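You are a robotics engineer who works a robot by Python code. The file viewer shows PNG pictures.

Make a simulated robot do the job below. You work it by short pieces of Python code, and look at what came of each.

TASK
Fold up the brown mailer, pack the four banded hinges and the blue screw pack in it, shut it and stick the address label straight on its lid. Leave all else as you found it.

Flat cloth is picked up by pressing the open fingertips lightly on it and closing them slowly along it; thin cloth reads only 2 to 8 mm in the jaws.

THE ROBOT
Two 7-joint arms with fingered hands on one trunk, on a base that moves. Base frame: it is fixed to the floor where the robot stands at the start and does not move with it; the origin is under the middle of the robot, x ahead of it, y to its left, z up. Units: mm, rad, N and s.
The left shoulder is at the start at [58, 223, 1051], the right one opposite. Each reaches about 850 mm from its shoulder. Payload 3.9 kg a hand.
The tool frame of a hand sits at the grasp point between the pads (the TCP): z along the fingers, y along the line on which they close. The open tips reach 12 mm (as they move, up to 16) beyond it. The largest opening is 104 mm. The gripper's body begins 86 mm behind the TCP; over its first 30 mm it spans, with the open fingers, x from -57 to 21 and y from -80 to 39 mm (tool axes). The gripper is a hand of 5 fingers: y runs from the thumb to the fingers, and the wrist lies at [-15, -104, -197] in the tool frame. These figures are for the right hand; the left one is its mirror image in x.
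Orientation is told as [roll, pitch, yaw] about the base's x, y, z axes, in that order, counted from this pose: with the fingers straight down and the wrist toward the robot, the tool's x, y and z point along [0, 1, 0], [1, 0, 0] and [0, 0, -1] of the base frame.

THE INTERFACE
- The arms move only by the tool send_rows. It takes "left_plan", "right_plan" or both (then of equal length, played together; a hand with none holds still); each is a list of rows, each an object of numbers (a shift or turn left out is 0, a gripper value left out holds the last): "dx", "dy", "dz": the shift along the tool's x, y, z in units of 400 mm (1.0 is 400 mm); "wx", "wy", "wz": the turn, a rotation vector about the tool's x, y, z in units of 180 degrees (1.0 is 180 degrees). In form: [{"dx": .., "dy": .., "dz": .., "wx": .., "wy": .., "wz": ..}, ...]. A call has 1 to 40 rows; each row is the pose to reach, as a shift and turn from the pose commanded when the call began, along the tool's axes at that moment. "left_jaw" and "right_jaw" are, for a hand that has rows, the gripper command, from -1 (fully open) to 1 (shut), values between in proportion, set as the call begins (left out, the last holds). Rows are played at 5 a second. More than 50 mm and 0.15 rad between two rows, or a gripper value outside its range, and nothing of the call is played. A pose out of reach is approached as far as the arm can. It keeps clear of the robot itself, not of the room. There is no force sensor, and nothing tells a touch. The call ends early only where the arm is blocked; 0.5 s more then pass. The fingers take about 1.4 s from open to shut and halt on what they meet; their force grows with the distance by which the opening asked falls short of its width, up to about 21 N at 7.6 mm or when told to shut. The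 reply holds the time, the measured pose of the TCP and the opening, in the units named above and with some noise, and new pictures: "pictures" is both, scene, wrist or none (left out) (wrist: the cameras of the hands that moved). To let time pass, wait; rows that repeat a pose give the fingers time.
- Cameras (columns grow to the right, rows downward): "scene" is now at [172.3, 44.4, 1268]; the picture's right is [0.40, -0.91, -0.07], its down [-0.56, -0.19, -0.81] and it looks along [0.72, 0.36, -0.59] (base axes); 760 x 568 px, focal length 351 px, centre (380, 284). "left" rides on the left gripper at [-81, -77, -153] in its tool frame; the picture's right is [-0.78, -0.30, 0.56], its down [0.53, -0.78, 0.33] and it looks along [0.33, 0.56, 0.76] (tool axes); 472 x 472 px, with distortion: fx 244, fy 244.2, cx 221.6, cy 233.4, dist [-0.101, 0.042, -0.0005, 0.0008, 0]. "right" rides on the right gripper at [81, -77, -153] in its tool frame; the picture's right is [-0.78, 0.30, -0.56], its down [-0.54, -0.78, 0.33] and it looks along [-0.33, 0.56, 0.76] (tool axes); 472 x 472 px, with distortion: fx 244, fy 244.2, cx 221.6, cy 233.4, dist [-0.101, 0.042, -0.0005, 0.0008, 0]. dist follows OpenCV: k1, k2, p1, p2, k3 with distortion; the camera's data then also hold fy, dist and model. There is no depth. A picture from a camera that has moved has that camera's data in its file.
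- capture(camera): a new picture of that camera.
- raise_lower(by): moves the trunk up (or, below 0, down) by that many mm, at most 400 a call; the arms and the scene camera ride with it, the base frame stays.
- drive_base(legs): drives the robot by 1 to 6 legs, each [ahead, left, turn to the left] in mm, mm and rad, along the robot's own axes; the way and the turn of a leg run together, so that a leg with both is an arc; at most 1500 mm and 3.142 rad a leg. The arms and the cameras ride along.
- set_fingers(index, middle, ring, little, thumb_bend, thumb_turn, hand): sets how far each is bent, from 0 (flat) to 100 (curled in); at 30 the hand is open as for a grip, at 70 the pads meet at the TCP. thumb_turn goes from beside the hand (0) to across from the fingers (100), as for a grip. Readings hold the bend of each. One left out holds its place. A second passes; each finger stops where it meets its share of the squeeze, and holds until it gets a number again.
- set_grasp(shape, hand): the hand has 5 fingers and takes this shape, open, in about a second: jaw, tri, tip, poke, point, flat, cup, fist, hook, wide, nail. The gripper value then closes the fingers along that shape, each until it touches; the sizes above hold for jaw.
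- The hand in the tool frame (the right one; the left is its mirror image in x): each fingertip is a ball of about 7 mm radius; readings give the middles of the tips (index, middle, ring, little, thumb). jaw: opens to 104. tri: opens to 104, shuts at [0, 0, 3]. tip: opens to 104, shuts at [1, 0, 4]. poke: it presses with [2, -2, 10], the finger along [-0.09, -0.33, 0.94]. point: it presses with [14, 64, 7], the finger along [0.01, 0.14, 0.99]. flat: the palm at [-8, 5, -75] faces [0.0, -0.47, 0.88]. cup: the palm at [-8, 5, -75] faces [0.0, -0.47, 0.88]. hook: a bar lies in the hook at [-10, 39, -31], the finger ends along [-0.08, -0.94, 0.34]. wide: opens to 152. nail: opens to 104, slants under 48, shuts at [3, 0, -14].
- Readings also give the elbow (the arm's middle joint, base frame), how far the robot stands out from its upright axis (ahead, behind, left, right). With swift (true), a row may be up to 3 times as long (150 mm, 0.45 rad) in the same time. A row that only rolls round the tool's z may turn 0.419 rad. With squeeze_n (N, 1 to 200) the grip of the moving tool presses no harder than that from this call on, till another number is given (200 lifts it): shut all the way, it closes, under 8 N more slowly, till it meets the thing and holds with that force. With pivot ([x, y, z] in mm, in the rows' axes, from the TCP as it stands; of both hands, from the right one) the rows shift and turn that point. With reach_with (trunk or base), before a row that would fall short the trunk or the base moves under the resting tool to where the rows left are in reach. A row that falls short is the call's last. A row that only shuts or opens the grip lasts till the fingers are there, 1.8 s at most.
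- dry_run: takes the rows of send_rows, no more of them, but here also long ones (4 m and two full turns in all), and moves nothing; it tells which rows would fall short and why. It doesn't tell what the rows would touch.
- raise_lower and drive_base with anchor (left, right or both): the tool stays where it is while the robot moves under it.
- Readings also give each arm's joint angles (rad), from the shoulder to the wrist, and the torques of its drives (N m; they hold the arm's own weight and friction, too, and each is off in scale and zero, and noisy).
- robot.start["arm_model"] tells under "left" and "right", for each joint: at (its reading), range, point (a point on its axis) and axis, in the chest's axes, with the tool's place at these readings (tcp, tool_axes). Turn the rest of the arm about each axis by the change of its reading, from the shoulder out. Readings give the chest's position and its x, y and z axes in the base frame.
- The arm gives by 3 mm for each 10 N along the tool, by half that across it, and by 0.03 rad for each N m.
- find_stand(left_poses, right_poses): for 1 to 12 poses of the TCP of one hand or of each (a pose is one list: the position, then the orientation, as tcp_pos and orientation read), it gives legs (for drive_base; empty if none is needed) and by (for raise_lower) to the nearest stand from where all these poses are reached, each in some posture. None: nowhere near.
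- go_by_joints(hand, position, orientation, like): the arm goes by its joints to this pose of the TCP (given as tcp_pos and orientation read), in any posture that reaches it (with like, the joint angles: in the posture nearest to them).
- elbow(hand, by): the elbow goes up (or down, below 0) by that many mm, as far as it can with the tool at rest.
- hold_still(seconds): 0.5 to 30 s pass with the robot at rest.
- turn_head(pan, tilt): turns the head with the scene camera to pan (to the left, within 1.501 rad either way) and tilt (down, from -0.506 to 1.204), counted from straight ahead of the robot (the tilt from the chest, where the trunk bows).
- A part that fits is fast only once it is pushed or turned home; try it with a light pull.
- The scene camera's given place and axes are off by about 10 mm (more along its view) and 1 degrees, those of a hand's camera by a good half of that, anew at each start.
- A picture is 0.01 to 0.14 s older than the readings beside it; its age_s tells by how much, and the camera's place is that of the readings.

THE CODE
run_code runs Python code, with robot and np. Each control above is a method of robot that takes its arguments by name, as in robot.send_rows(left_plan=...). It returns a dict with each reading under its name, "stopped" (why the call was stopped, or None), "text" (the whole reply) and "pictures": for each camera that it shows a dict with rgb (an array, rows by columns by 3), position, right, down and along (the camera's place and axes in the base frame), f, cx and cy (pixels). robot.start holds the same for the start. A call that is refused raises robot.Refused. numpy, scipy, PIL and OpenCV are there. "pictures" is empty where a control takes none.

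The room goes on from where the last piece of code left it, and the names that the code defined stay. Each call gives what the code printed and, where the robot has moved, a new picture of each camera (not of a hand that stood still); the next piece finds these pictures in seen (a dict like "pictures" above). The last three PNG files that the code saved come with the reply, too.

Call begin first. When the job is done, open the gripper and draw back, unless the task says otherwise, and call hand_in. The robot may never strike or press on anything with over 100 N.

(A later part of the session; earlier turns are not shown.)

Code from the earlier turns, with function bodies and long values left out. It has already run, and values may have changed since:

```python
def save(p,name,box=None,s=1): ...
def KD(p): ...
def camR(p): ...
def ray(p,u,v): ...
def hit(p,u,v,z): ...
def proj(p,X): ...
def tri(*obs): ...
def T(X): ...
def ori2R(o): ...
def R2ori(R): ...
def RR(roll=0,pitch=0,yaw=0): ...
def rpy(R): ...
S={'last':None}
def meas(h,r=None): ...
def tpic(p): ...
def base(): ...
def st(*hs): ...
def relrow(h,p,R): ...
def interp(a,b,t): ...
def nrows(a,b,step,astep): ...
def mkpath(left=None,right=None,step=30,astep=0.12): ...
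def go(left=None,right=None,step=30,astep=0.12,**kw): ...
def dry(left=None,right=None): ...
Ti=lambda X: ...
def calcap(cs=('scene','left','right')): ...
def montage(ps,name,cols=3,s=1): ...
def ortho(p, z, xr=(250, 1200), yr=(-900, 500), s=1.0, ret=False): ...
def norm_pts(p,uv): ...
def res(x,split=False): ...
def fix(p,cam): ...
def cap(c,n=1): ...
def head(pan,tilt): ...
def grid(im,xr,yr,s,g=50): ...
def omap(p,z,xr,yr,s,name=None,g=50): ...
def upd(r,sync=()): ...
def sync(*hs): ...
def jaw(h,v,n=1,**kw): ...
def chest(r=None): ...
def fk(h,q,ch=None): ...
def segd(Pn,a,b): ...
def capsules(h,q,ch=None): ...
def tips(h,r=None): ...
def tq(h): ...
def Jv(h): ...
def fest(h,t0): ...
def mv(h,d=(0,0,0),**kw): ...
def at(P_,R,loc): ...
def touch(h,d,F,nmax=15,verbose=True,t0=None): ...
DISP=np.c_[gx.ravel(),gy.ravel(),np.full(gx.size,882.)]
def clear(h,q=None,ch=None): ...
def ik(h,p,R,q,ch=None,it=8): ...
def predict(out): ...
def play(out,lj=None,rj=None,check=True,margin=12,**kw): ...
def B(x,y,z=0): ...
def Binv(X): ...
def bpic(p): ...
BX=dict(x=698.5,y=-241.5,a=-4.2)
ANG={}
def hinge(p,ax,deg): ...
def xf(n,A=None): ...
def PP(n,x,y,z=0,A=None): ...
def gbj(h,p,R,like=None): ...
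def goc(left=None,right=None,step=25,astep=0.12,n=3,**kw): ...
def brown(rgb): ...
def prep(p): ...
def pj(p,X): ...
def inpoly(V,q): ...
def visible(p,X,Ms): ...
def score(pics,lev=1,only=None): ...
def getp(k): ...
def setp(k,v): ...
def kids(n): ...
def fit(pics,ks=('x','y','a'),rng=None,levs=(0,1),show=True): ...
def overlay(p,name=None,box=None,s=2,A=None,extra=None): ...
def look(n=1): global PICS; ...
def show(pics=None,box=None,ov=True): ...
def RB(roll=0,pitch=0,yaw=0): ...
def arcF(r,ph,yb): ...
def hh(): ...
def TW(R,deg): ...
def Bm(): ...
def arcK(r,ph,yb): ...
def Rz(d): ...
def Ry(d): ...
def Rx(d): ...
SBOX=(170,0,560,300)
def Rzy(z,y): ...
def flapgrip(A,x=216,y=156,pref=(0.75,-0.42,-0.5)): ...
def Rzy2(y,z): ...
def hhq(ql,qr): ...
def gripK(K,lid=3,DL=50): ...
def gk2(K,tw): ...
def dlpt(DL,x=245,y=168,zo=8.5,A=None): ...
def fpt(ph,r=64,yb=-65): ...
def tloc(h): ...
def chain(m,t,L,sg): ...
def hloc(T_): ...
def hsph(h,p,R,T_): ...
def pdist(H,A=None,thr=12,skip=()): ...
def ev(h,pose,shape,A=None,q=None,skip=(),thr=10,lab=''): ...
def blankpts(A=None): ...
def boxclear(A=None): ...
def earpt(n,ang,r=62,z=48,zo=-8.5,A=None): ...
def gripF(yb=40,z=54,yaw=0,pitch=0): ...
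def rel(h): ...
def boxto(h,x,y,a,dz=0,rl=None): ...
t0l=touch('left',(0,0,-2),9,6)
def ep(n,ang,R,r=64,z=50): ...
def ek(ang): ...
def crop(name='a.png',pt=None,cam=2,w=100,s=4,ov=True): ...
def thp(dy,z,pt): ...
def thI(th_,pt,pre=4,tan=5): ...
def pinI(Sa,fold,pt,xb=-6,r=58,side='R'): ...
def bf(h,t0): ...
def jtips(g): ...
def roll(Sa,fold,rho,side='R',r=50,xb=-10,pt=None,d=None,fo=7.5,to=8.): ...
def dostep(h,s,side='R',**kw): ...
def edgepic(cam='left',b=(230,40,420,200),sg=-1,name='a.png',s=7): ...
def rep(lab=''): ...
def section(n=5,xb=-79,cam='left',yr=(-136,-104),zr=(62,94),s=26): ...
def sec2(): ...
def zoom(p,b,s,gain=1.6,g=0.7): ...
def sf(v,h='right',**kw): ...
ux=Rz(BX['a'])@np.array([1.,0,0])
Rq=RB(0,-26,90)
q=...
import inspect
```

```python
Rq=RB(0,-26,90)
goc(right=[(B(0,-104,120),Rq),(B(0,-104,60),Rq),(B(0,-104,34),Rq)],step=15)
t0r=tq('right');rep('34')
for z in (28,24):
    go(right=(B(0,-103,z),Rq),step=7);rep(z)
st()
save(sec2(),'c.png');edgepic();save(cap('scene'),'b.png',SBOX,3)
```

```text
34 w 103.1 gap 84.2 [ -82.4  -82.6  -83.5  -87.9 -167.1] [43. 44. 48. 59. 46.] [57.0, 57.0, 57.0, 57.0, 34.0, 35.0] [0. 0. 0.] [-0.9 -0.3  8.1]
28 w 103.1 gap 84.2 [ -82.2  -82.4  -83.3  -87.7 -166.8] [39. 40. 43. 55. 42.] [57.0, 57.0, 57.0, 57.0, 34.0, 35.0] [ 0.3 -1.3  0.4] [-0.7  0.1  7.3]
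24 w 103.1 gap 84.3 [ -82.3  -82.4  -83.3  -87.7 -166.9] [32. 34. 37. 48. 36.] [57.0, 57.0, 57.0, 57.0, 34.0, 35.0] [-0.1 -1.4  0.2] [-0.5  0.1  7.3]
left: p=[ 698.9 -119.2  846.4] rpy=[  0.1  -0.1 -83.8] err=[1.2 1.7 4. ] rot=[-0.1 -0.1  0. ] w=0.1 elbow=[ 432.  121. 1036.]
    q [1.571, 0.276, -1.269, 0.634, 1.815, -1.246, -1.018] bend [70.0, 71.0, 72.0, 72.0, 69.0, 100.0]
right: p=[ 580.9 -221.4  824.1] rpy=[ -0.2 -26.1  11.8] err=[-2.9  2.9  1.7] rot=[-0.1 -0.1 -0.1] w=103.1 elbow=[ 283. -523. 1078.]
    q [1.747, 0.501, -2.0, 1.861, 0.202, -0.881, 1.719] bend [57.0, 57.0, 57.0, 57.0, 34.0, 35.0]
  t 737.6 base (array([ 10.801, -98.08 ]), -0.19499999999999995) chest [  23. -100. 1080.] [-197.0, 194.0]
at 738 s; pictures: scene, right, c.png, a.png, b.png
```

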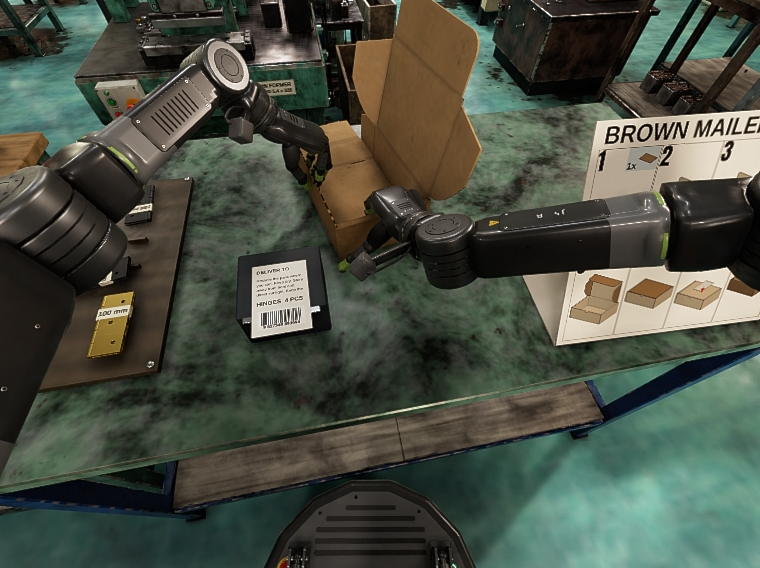

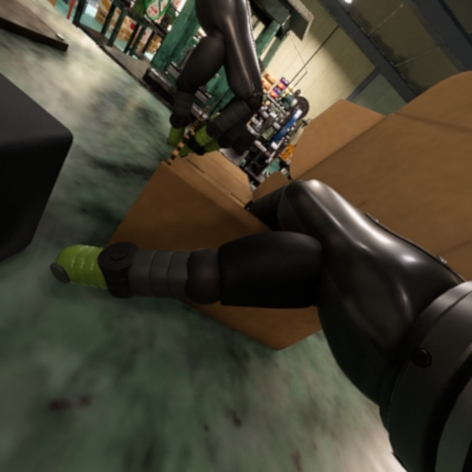

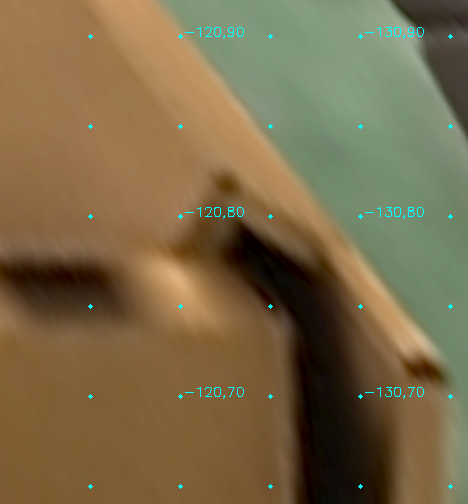

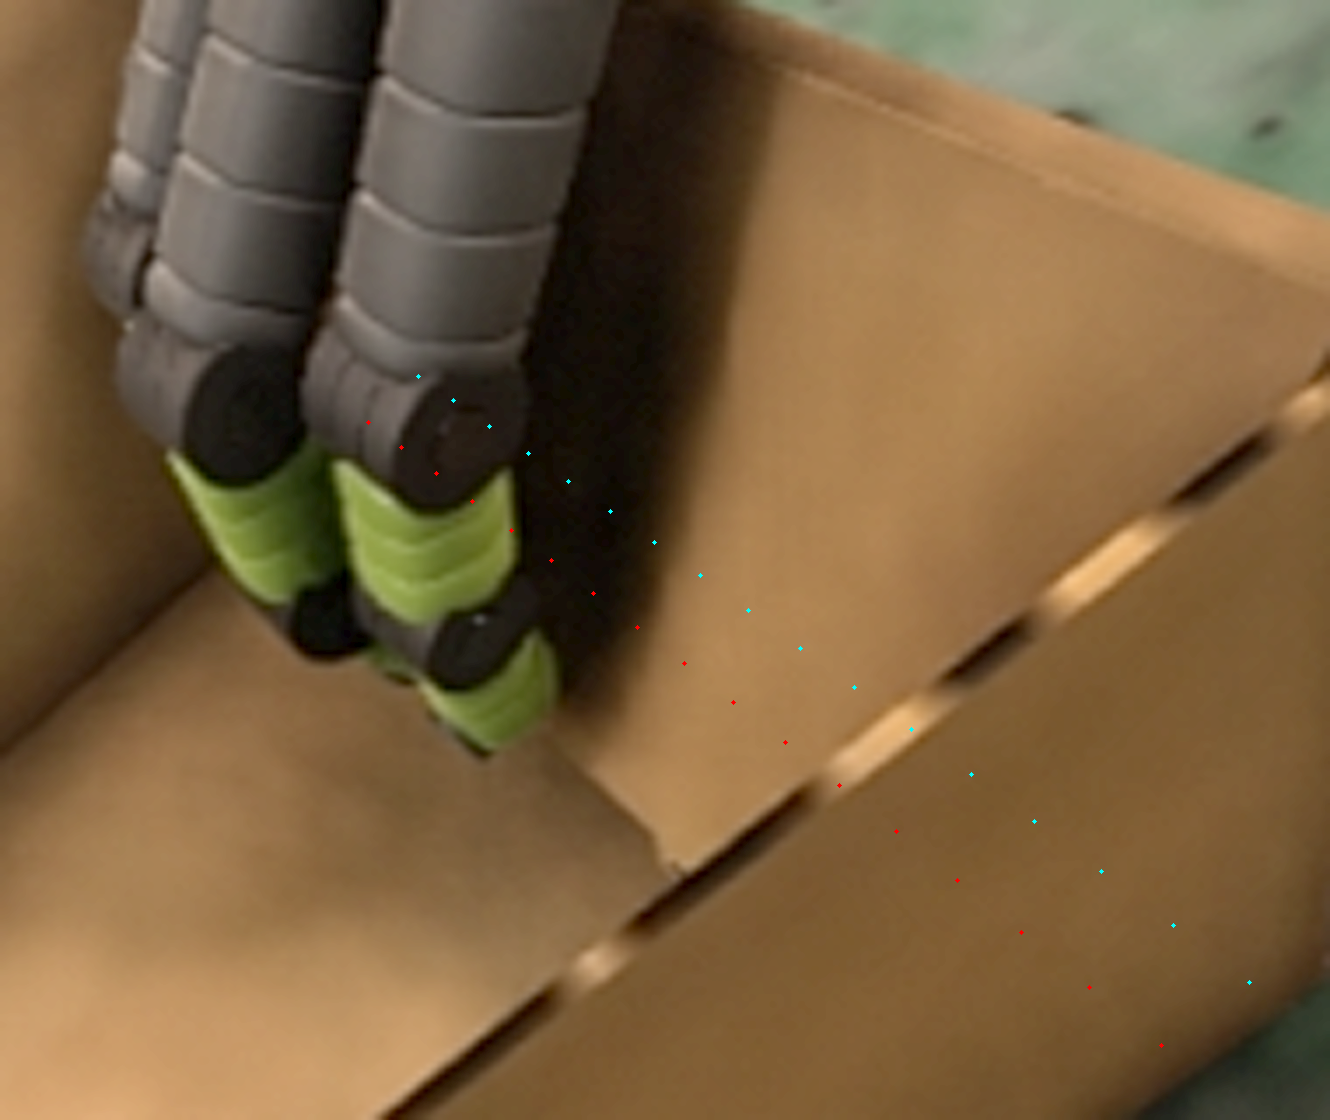

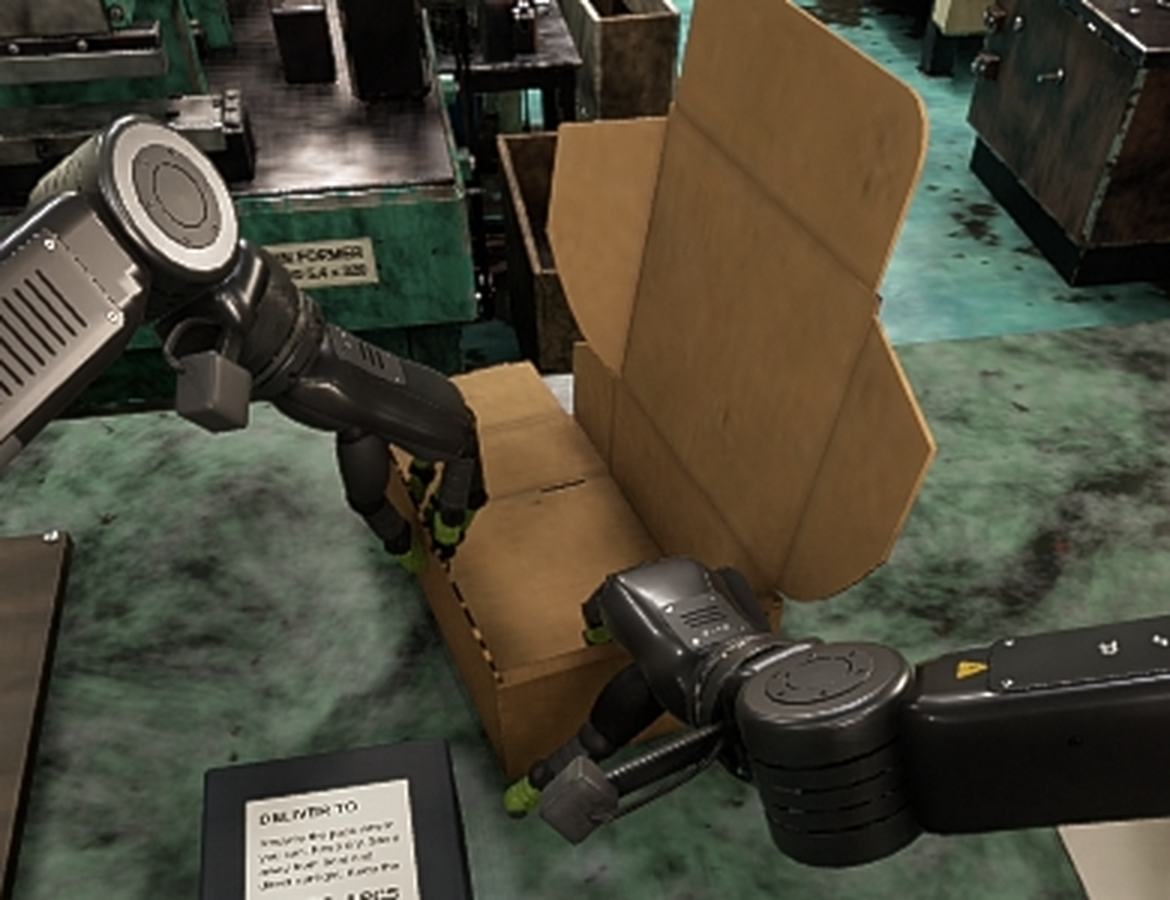

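```python
go(right=(B(0,-99,22),Rq),step=7);rep('22')
sf(70);rep('70');ims=[sec2()]
sf(76);rep('76');ims.append(sec2())
for z in (19,16,13,10):
    go(right=(B(0,-99,z),Rq),step=7);rep(z)
    if bf('right',t0r)[2]>14: break
ims.append(sec2());montage(ims,'c.png',3);edgepic()
```

```text
22 w 103.1 gap 84.3 [ -78.9  -79.1  -80.   -84.3 -163.6] [32. 33. 36. 47. 35.] [57.0, 57.0, 57.0, 57.0, 34.0, 35.0] [ 0.1 -0.8  0.6] [-1.  -0.6  7.8]
70 w 93.8 gap 69.1 [ -94.3  -93.7  -95.5 -101.2 -163.6] [24. 24. 27. 40. 35.] [69.0, 70.0, 70.0, 71.0, 34.0, 35.0] [-0.4  2.  -0.8] [-0.7  0.   7.7]
76 w 85.3 gap 56.0 [-106.7 -108.6 -107.4 -111.7 -163.5] [26. 29. 32. 41. 35.] [75.0, 76.0, 75.0, 75.0, 30.0, 35.0] [0.1 0.  0.1] [-1.1 -0.5  8.1]
19 w 84.5 gap 53.9 [-110.2 -108.8 -110.7 -113.3 -163.8] [26. 27. 30. 40. 32.] [76.0, 76.0, 76.0, 76.0, 30.0, 35.0] [-0.3  1.6  1.3] [-0.5 -0.3  8.4]
16 w 84.5 gap 54.0 [-110.7 -109.2 -111.1 -112.4 -164.4] [23. 24. 27. 38. 30.] [76.0, 76.0, 76.0, 76.0, 30.0, 35.0] [-0.4  1.2  0.1] [-0.6  0.4  7.5]
13 w 84.5 gap 54.0 [-109.  -107.6 -109.5 -112.9 -162.6] [21. 22. 25. 34. 27.] [76.0, 76.0, 76.0, 76.0, 30.0, 35.0] [0.5 2.1 3.5] [-0.7 -0.1  7.8]
10 w 84.5 gap 53.9 [-109.7 -108.3 -110.2 -110.2 -163.2] [18. 19. 22. 33. 24.] [76.0, 76.0, 76.0, 76.0, 30.0, 35.0] [0.2 1.7 3.8] [-0.9 -0.2  8.4]
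at 744 s; pictures: scene, right, c.png, a.png
```

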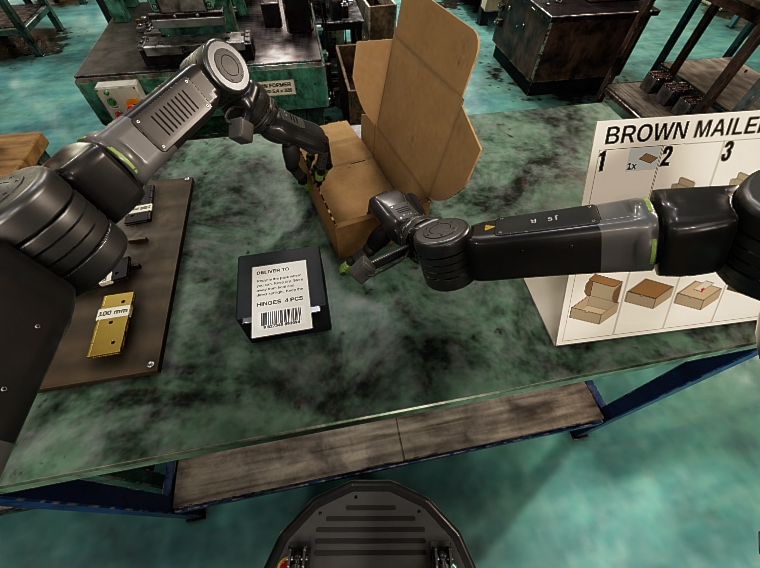

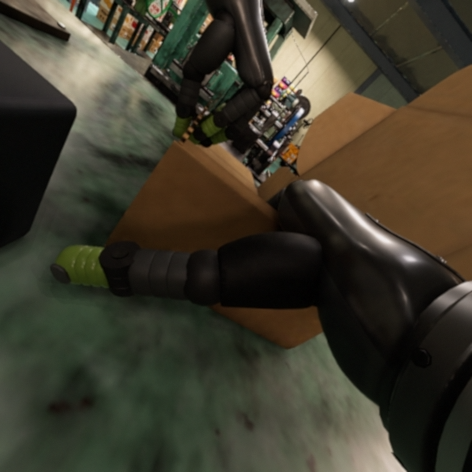

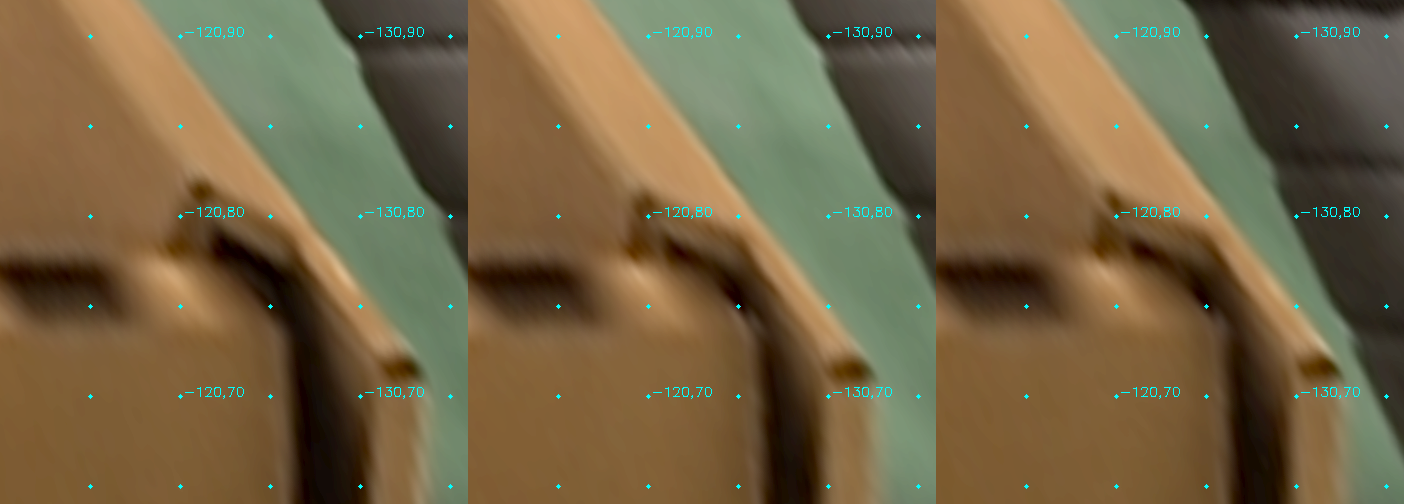

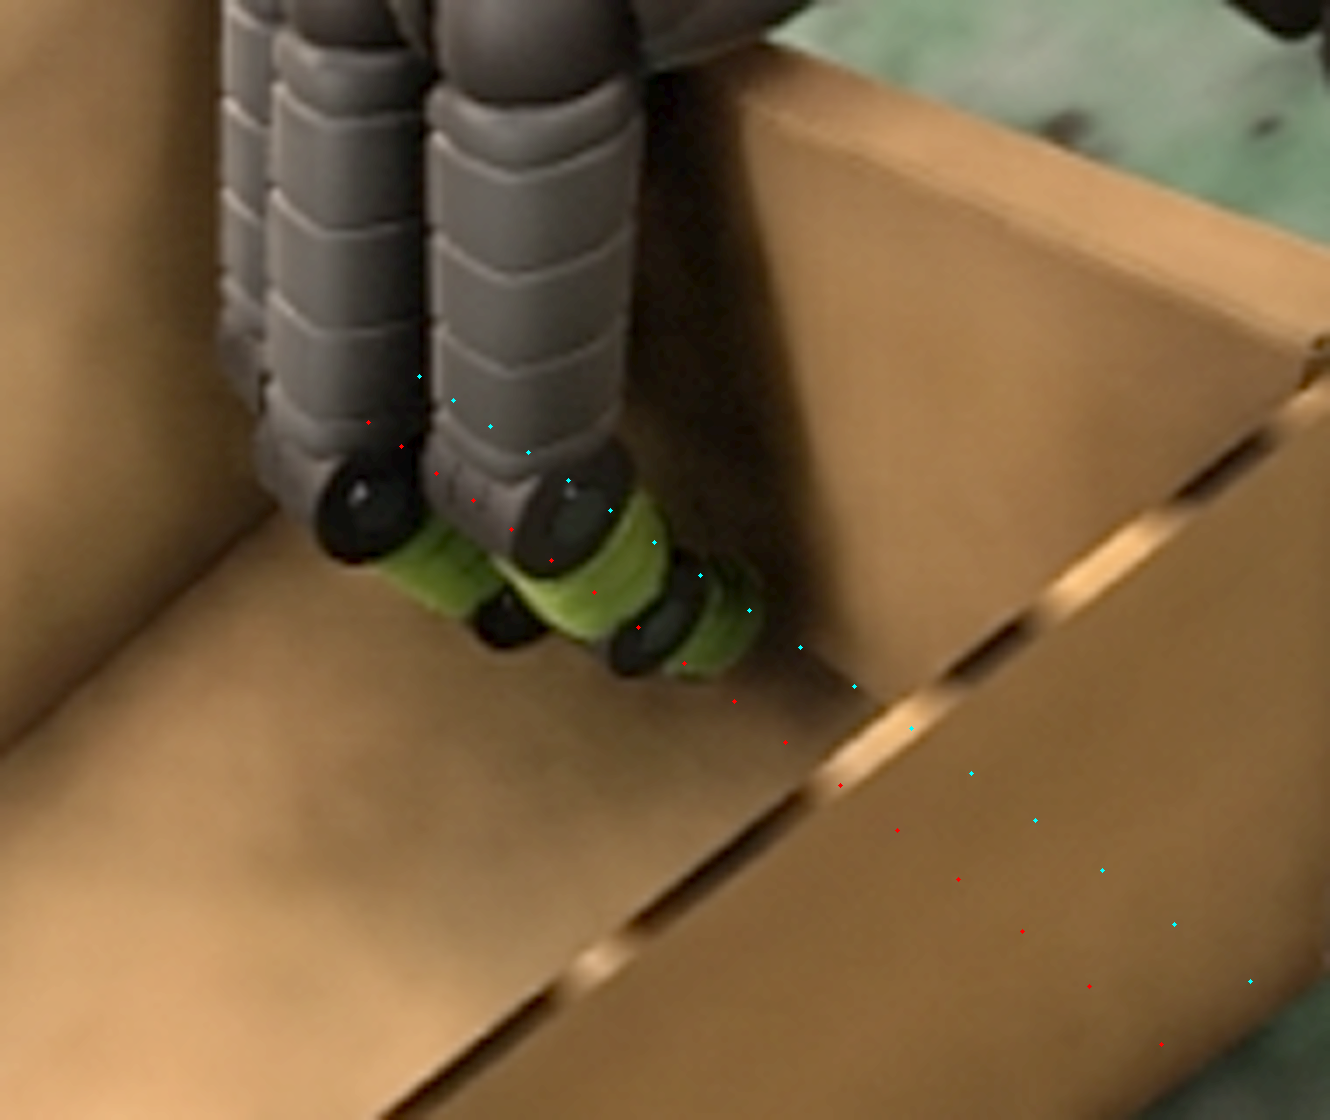

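```python
ims=[]
for z in (8,6,4,2):
    go(right=(B(0,-98,z),Rq),step=7);rep(z);ims.append(sec2())
    if bf('right',t0r)[2]>18: break
montage(ims,'c.png',4);edgepic();st('right')
```

```text
8 w 84.5 gap 54.1 [-107.3 -105.8 -107.7 -108.1 -161. ] [15. 16. 20. 30. 22.] [76.0, 76.0, 76.0, 76.0, 30.0, 35.0] [-0.3  2.1  3.2] [0.6 0.2 6.1]
6 w 84.5 gap 53.5 [-106.9 -105.4 -109.1 -112.3 -160.6] [15. 16. 19. 27. 21.] [76.0, 76.0, 76.0, 77.0, 30.0, 35.0] [-0.2  1.4  6.3] [-0.3 -0.8  7.7]
4 w 84.5 gap 54.1 [-107.5 -106.1 -107.9 -109.3 -161.2] [14. 16. 19. 30. 21.] [76.0, 76.0, 76.0, 75.0, 30.0, 35.0] [-0.1 -0.1  9.1] [0.7 0.3 7.3]
2 w 84.5 gap 53.9 [-107.2 -105.7 -107.7 -109.1 -160.8] [14. 16. 19. 30. 21.] [76.0, 76.0, 76.0, 76.0, 30.0, 35.0] [-0.4 -0.8 11.3] [0.6 1.3 7.3]
right: p=[ 587.8 -222.7  809.5] rpy=[ -0.4 -26.   12.1] err=[-1.   0.6  9.1] rot=[-0.4 -0.1  0.1] w=84.5 elbow=[ 281. -523. 1064.]
    q [1.703, 0.49, -1.995, 1.815, 0.168, -0.857, 1.716] bend [76.0, 76.0, 76.0, 76.0, 30.0, 35.0]
  t 747.1 base (array([ 10.801, -98.08 ]), -0.19499999999999995) chest [  23. -101. 1079.] [-197.0, 194.0]
at 747 s; pictures: scene, right, c.png, a.png
```

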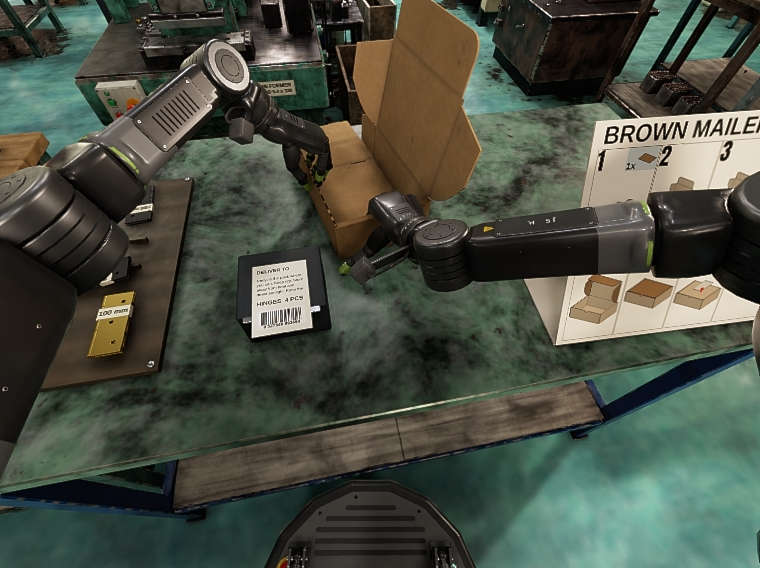

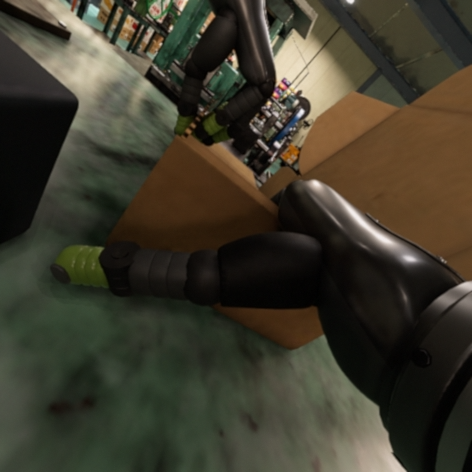

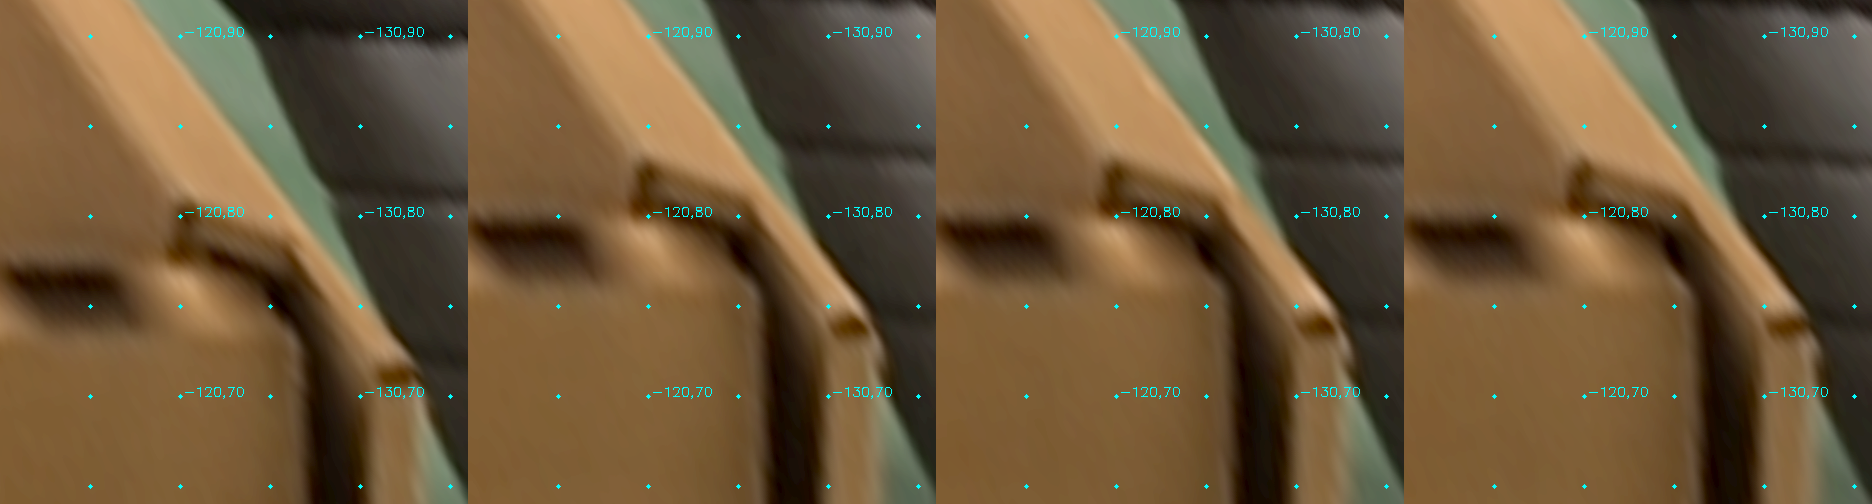

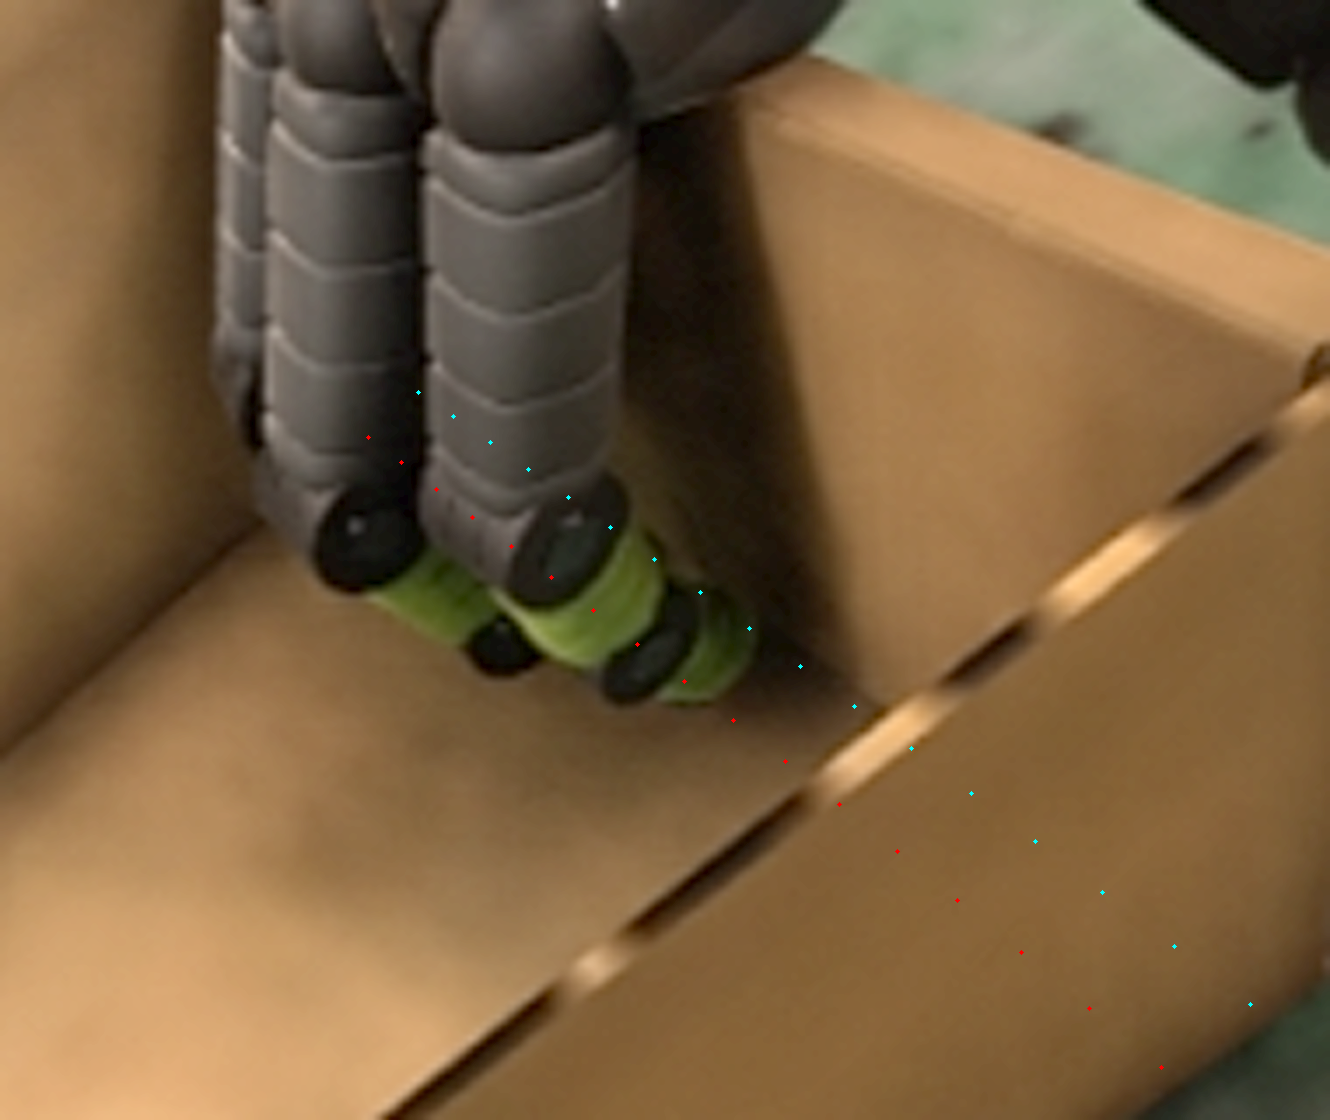

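```python
ims=[]
go(right=(B(0,-98,-2),Rq),step=7);rep(-2);ims.append(sec2())
for v in (79,82):
    sf(v);rep(v);ims.append(sec2())
montage(ims,'c.png',4);edgepic();st('right')
```

```text
-2 w 84.3 gap 54.0 [-106.7 -105.2 -107.1 -111.3 -160.3] [12. 13. 16. 25. 18.] [76.0, 76.0, 76.0, 76.0, 30.0, 35.0] [ 0.5 -1.6 16.9] [0.3 1.  7.6]
79 w 80.4 gap 46.9 [-112.7 -111.9 -113.7 -114.7 -159.7] [16. 19. 22. 30. 19.] [79.0, 79.0, 79.0, 79.0, 34.0, 35.0] [ 0.2  3.6 15.9] [ 0.3 -0.6  7. ]
82 w 77.4 gap 40.3 [-117.3 -116.9 -117.7 -120.  -157.5] [18. 24. 22. 31. 17.] [82.0, 83.0, 81.0, 81.0, 34.0, 35.0] [-0.7  8.7 11.8] [ 0.4 -6.6  7.8]
right: p=[ 591.  -222.   806.6] rpy=[ -0.9 -26.4  12.3] err=[ 2.3  1.3 10.2] rot=[-0.7 -0.6  0.1] w=77.4 elbow=[ 283. -517. 1059.]
    q [1.693, 0.482, -1.991, 1.799, 0.152, -0.86, 1.717] bend [82.0, 83.0, 81.0, 81.0, 34.0, 35.0]
  t 749.9 base (array([ 10.869, -98.006]), -0.19299999999999995) chest [  24. -100. 1080.] [-197.0, 194.0]
at 750 s; pictures: scene, right, c.png, a.png
```

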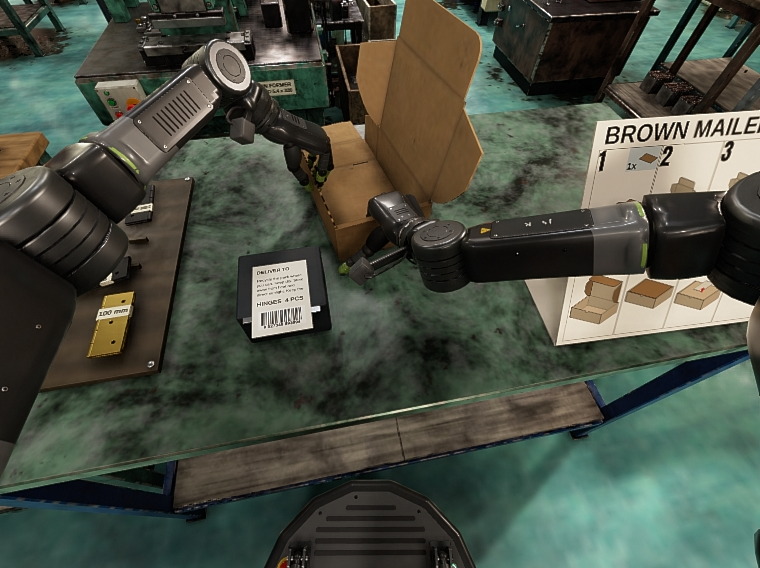

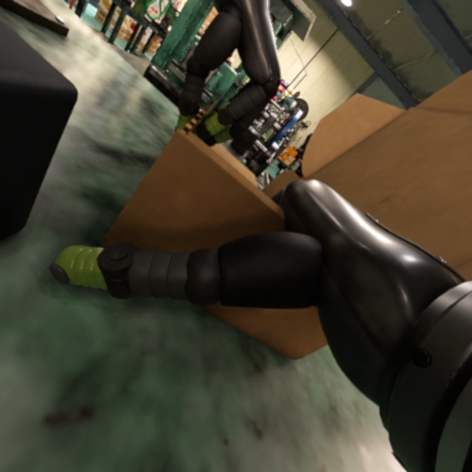

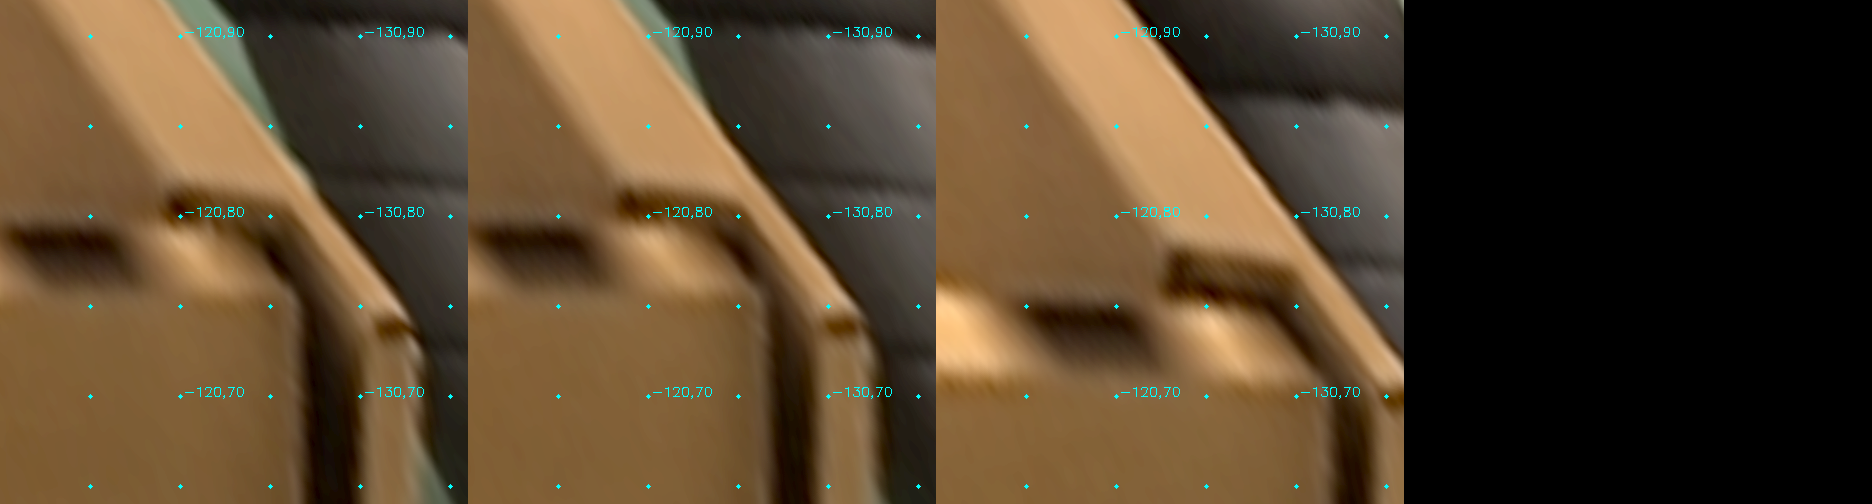

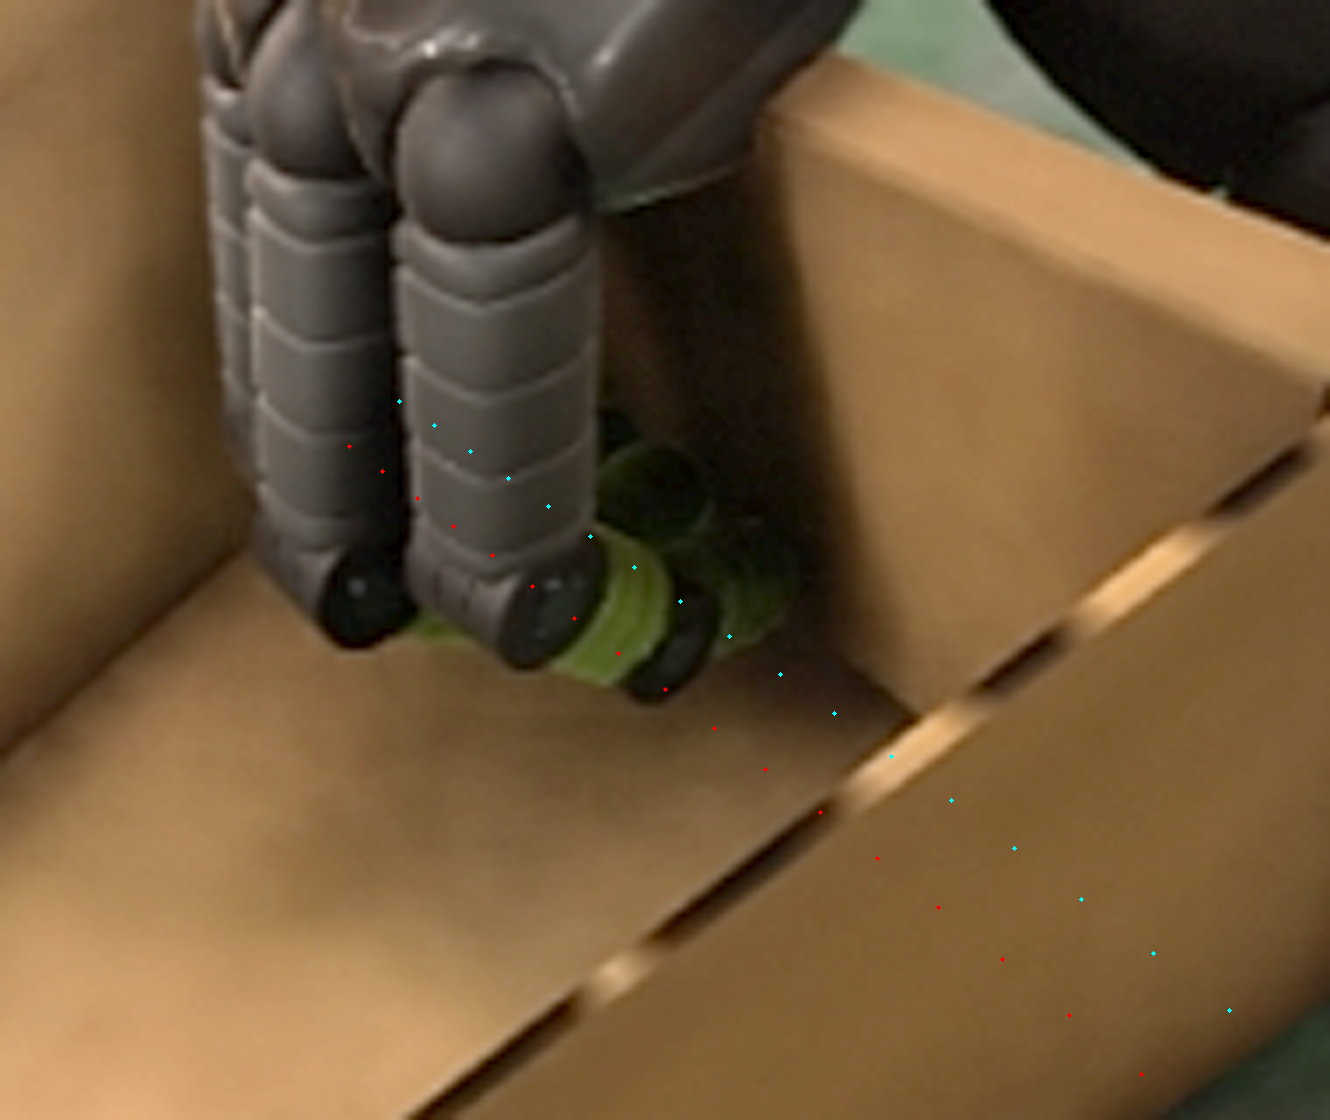

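```python
ims=[]
sf(80);rep(80)
for z in (-6,-10,-13):
    go(right=(B(0,-98,z),Rq),step=7);rep(z)
    if bf('right',t0r)[2]>29: break
ims.append(sec2())
upd(robot.hold_still(seconds=1))
sf(74);rep(74);ims.append(sec2())
sf(66);rep(66);ims.append(sec2())
edgepic()
montage(ims,'c.png',4);st('right')
```

```text
80 w 79.6 gap 44.0 [-114.5 -114.5 -117.8 -119.4 -159.6] [15. 19. 21. 30. 17.] [80.0, 81.0, 80.0, 80.0, 34.0, 35.0] [ 1.2  1.7 12.9] [ 1.1 -5.2  7.9]
-6 w 79.5 gap 43.6 [-113.6 -113.7 -117.1 -119.5 -158.5] [13. 18. 18. 28. 15.] [80.0, 81.0, 80.0, 80.0, 34.0, 35.0] [ 1.8  1.9 19.3] [ 2.1 -4.5  6.3]
-10 w 79.5 gap 43.8 [-114.2 -114.3 -117.7 -120.  -159.2] [15. 19. 20. 30. 17.] [80.0, 81.0, 81.0, 81.0, 34.0, 35.0] [ 1.6  2.  23.1] [ 1.3 -3.4  7. ]
-13 w 79.5 gap 43.4 [-113.5 -113.5 -117.8 -119.4 -158.3] [14. 18. 20. 28. 15.] [80.0, 81.0, 81.0, 81.0, 34.0, 35.0] [ 2.8 -3.  30. ] [ 2.  -2.8  6.1]
74 w 82.6 gap 53.1 [-109.5 -105.5 -106.7 -108.1 -160.4] [13. 12. 12. 22. 16.] [78.0, 76.0, 75.0, 75.0, 30.0, 35.0] [ 2.6 -2.7 28.7] [ 1.3 -0.6  5.3]
66 w 90.0 gap 68.8 [ -93.1  -84.7  -91.   -91.3 -158.4] [12. 12. 11. 25. 15.] [73.0, 68.0, 70.0, 66.0, 34.0, 35.0] [ 4.5 -2.  30.4] [ 1.7 -0.7  4.7]
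right: p=[ 590.  -224.1  805.4] rpy=[ -1.1 -26.3  12.1] err=[ 1.3 -0.8 20. ] rot=[-0.9 -0.5 -0.2] w=90.0 elbow=[ 286. -518. 1065.]
    q [1.696, 0.48, -2.004, 1.798, 0.152, -0.862, 1.726] bend [73.0, 68.0, 70.0, 66.0, 34.0, 35.0]
  t 756.9 base (array([ 10.801, -98.08 ]), -0.19499999999999995) chest [  22. -101. 1079.] [-197.0, 194.0]
at 757 s; pictures: scene, right, a.png, c.png
```

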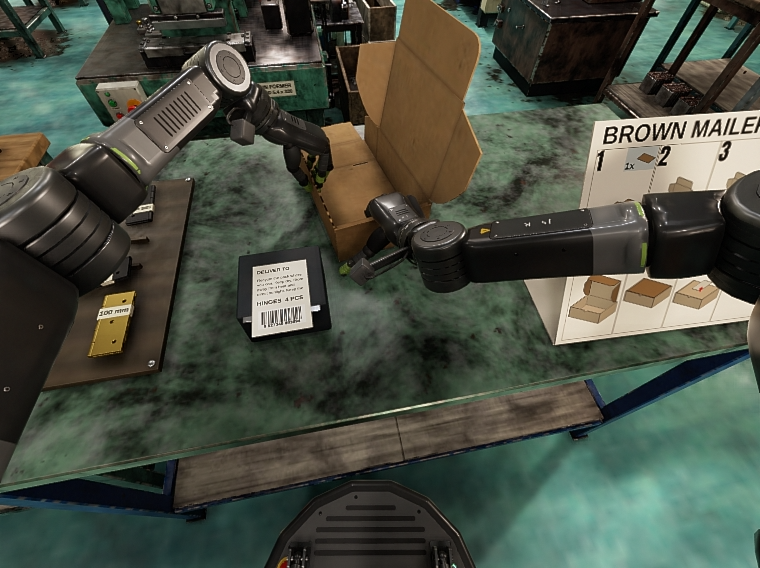

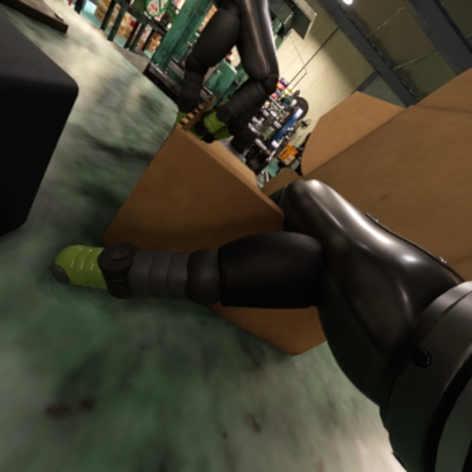

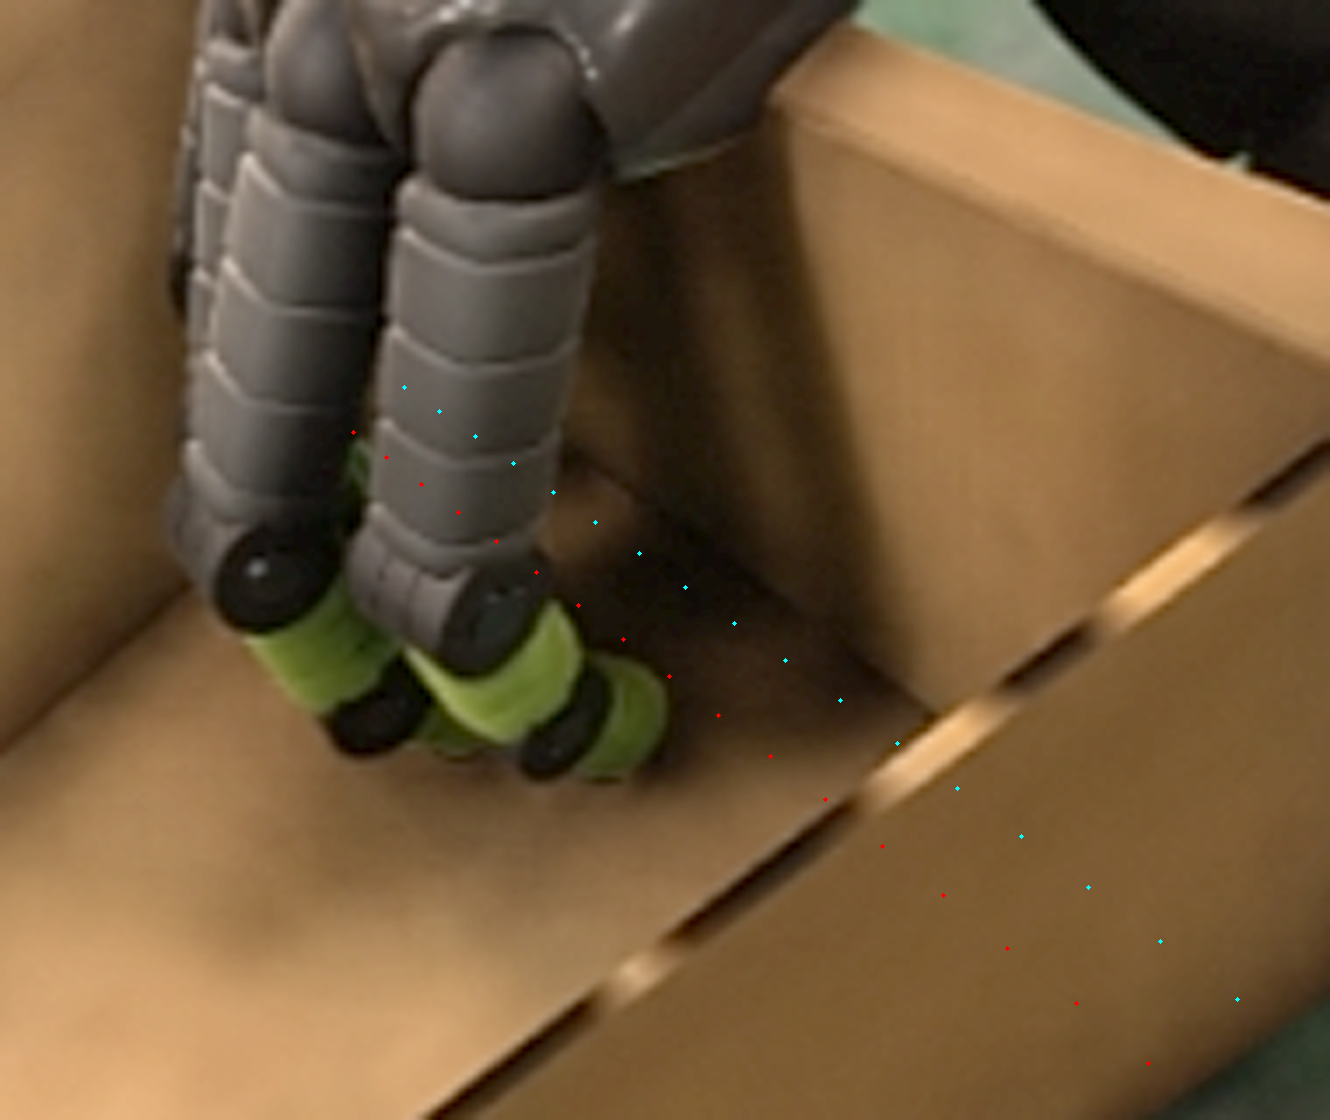

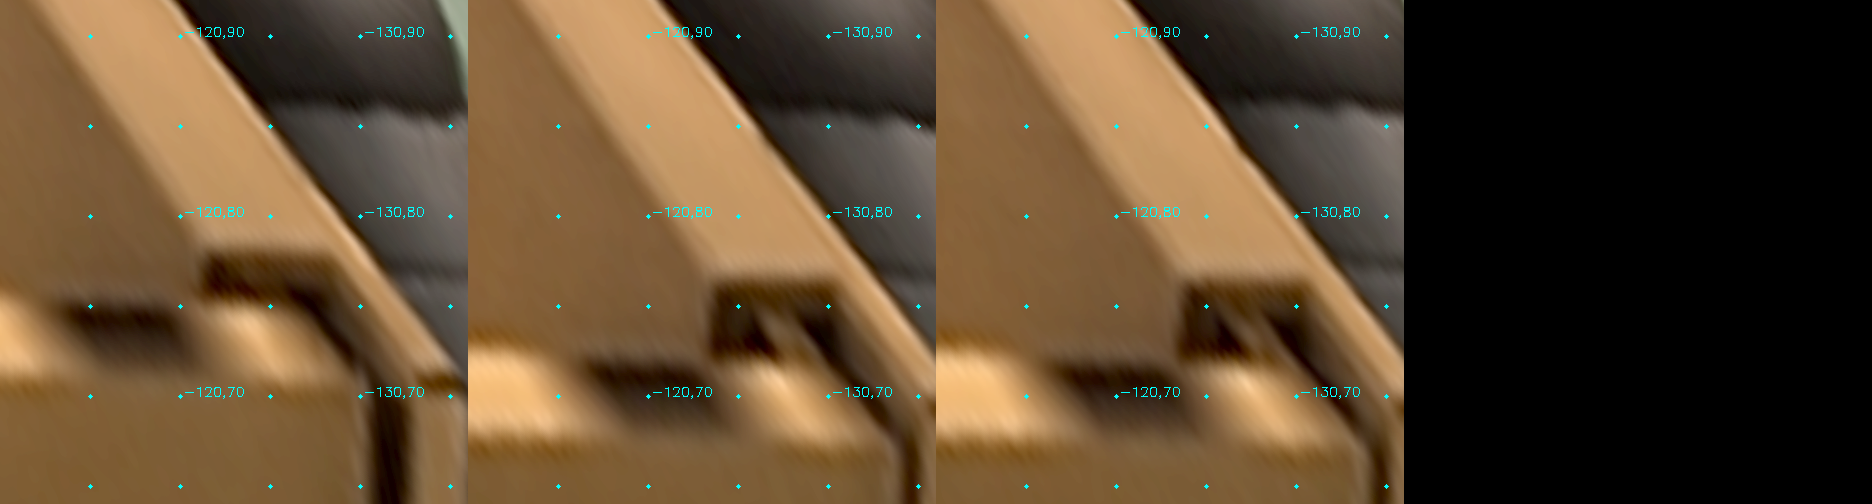

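```python
ims=[]
go(right=(B(0,-98,6),Rq),step=6);rep(6);ims.append(sec2())
go(right=(B(0,-98,30),Rq),step=8);rep(30);ims.append(sec2())
sf(58)
goc(right=[(B(0,-104,60),Rq),(B(0,-104,120),Rq)],step=15)
upd(robot.hold_still(seconds=4));ims.append(sec2())
edgepic()
montage(ims,'c.png',3);rep()
```

```text
6 w 95.2 gap 71.1 [ -89.9  -88.   -94.7  -93.1 -162. ] [14. 12. 16. 30. 21.] [69.0, 65.0, 70.0, 66.0, 34.0, 35.0] [1.5 0.5 5.6] [-0.5 -3.9  5.8]
30 w 95.9 gap 73.5 [ -87.3  -86.2  -89.3  -91.8 -161.1] [36. 37. 39. 52. 44.] [66.0, 66.0, 66.0, 66.0, 34.0, 35.0] [-0.6  2.4 -1.4] [-0.  -3.3  5.5]
 w 103.3 gap 84.3 [ -84.7  -84.2  -85.4  -89.4 -169.1] [131. 131. 134. 146. 134.] [57.0, 57.0, 57.0, 57.0, 34.0, 35.0] [ 0.7 -5.1  2.9] [-0.8 -3.2  7.6]
at 767 s; pictures: scene, right, a.png, c.png
```

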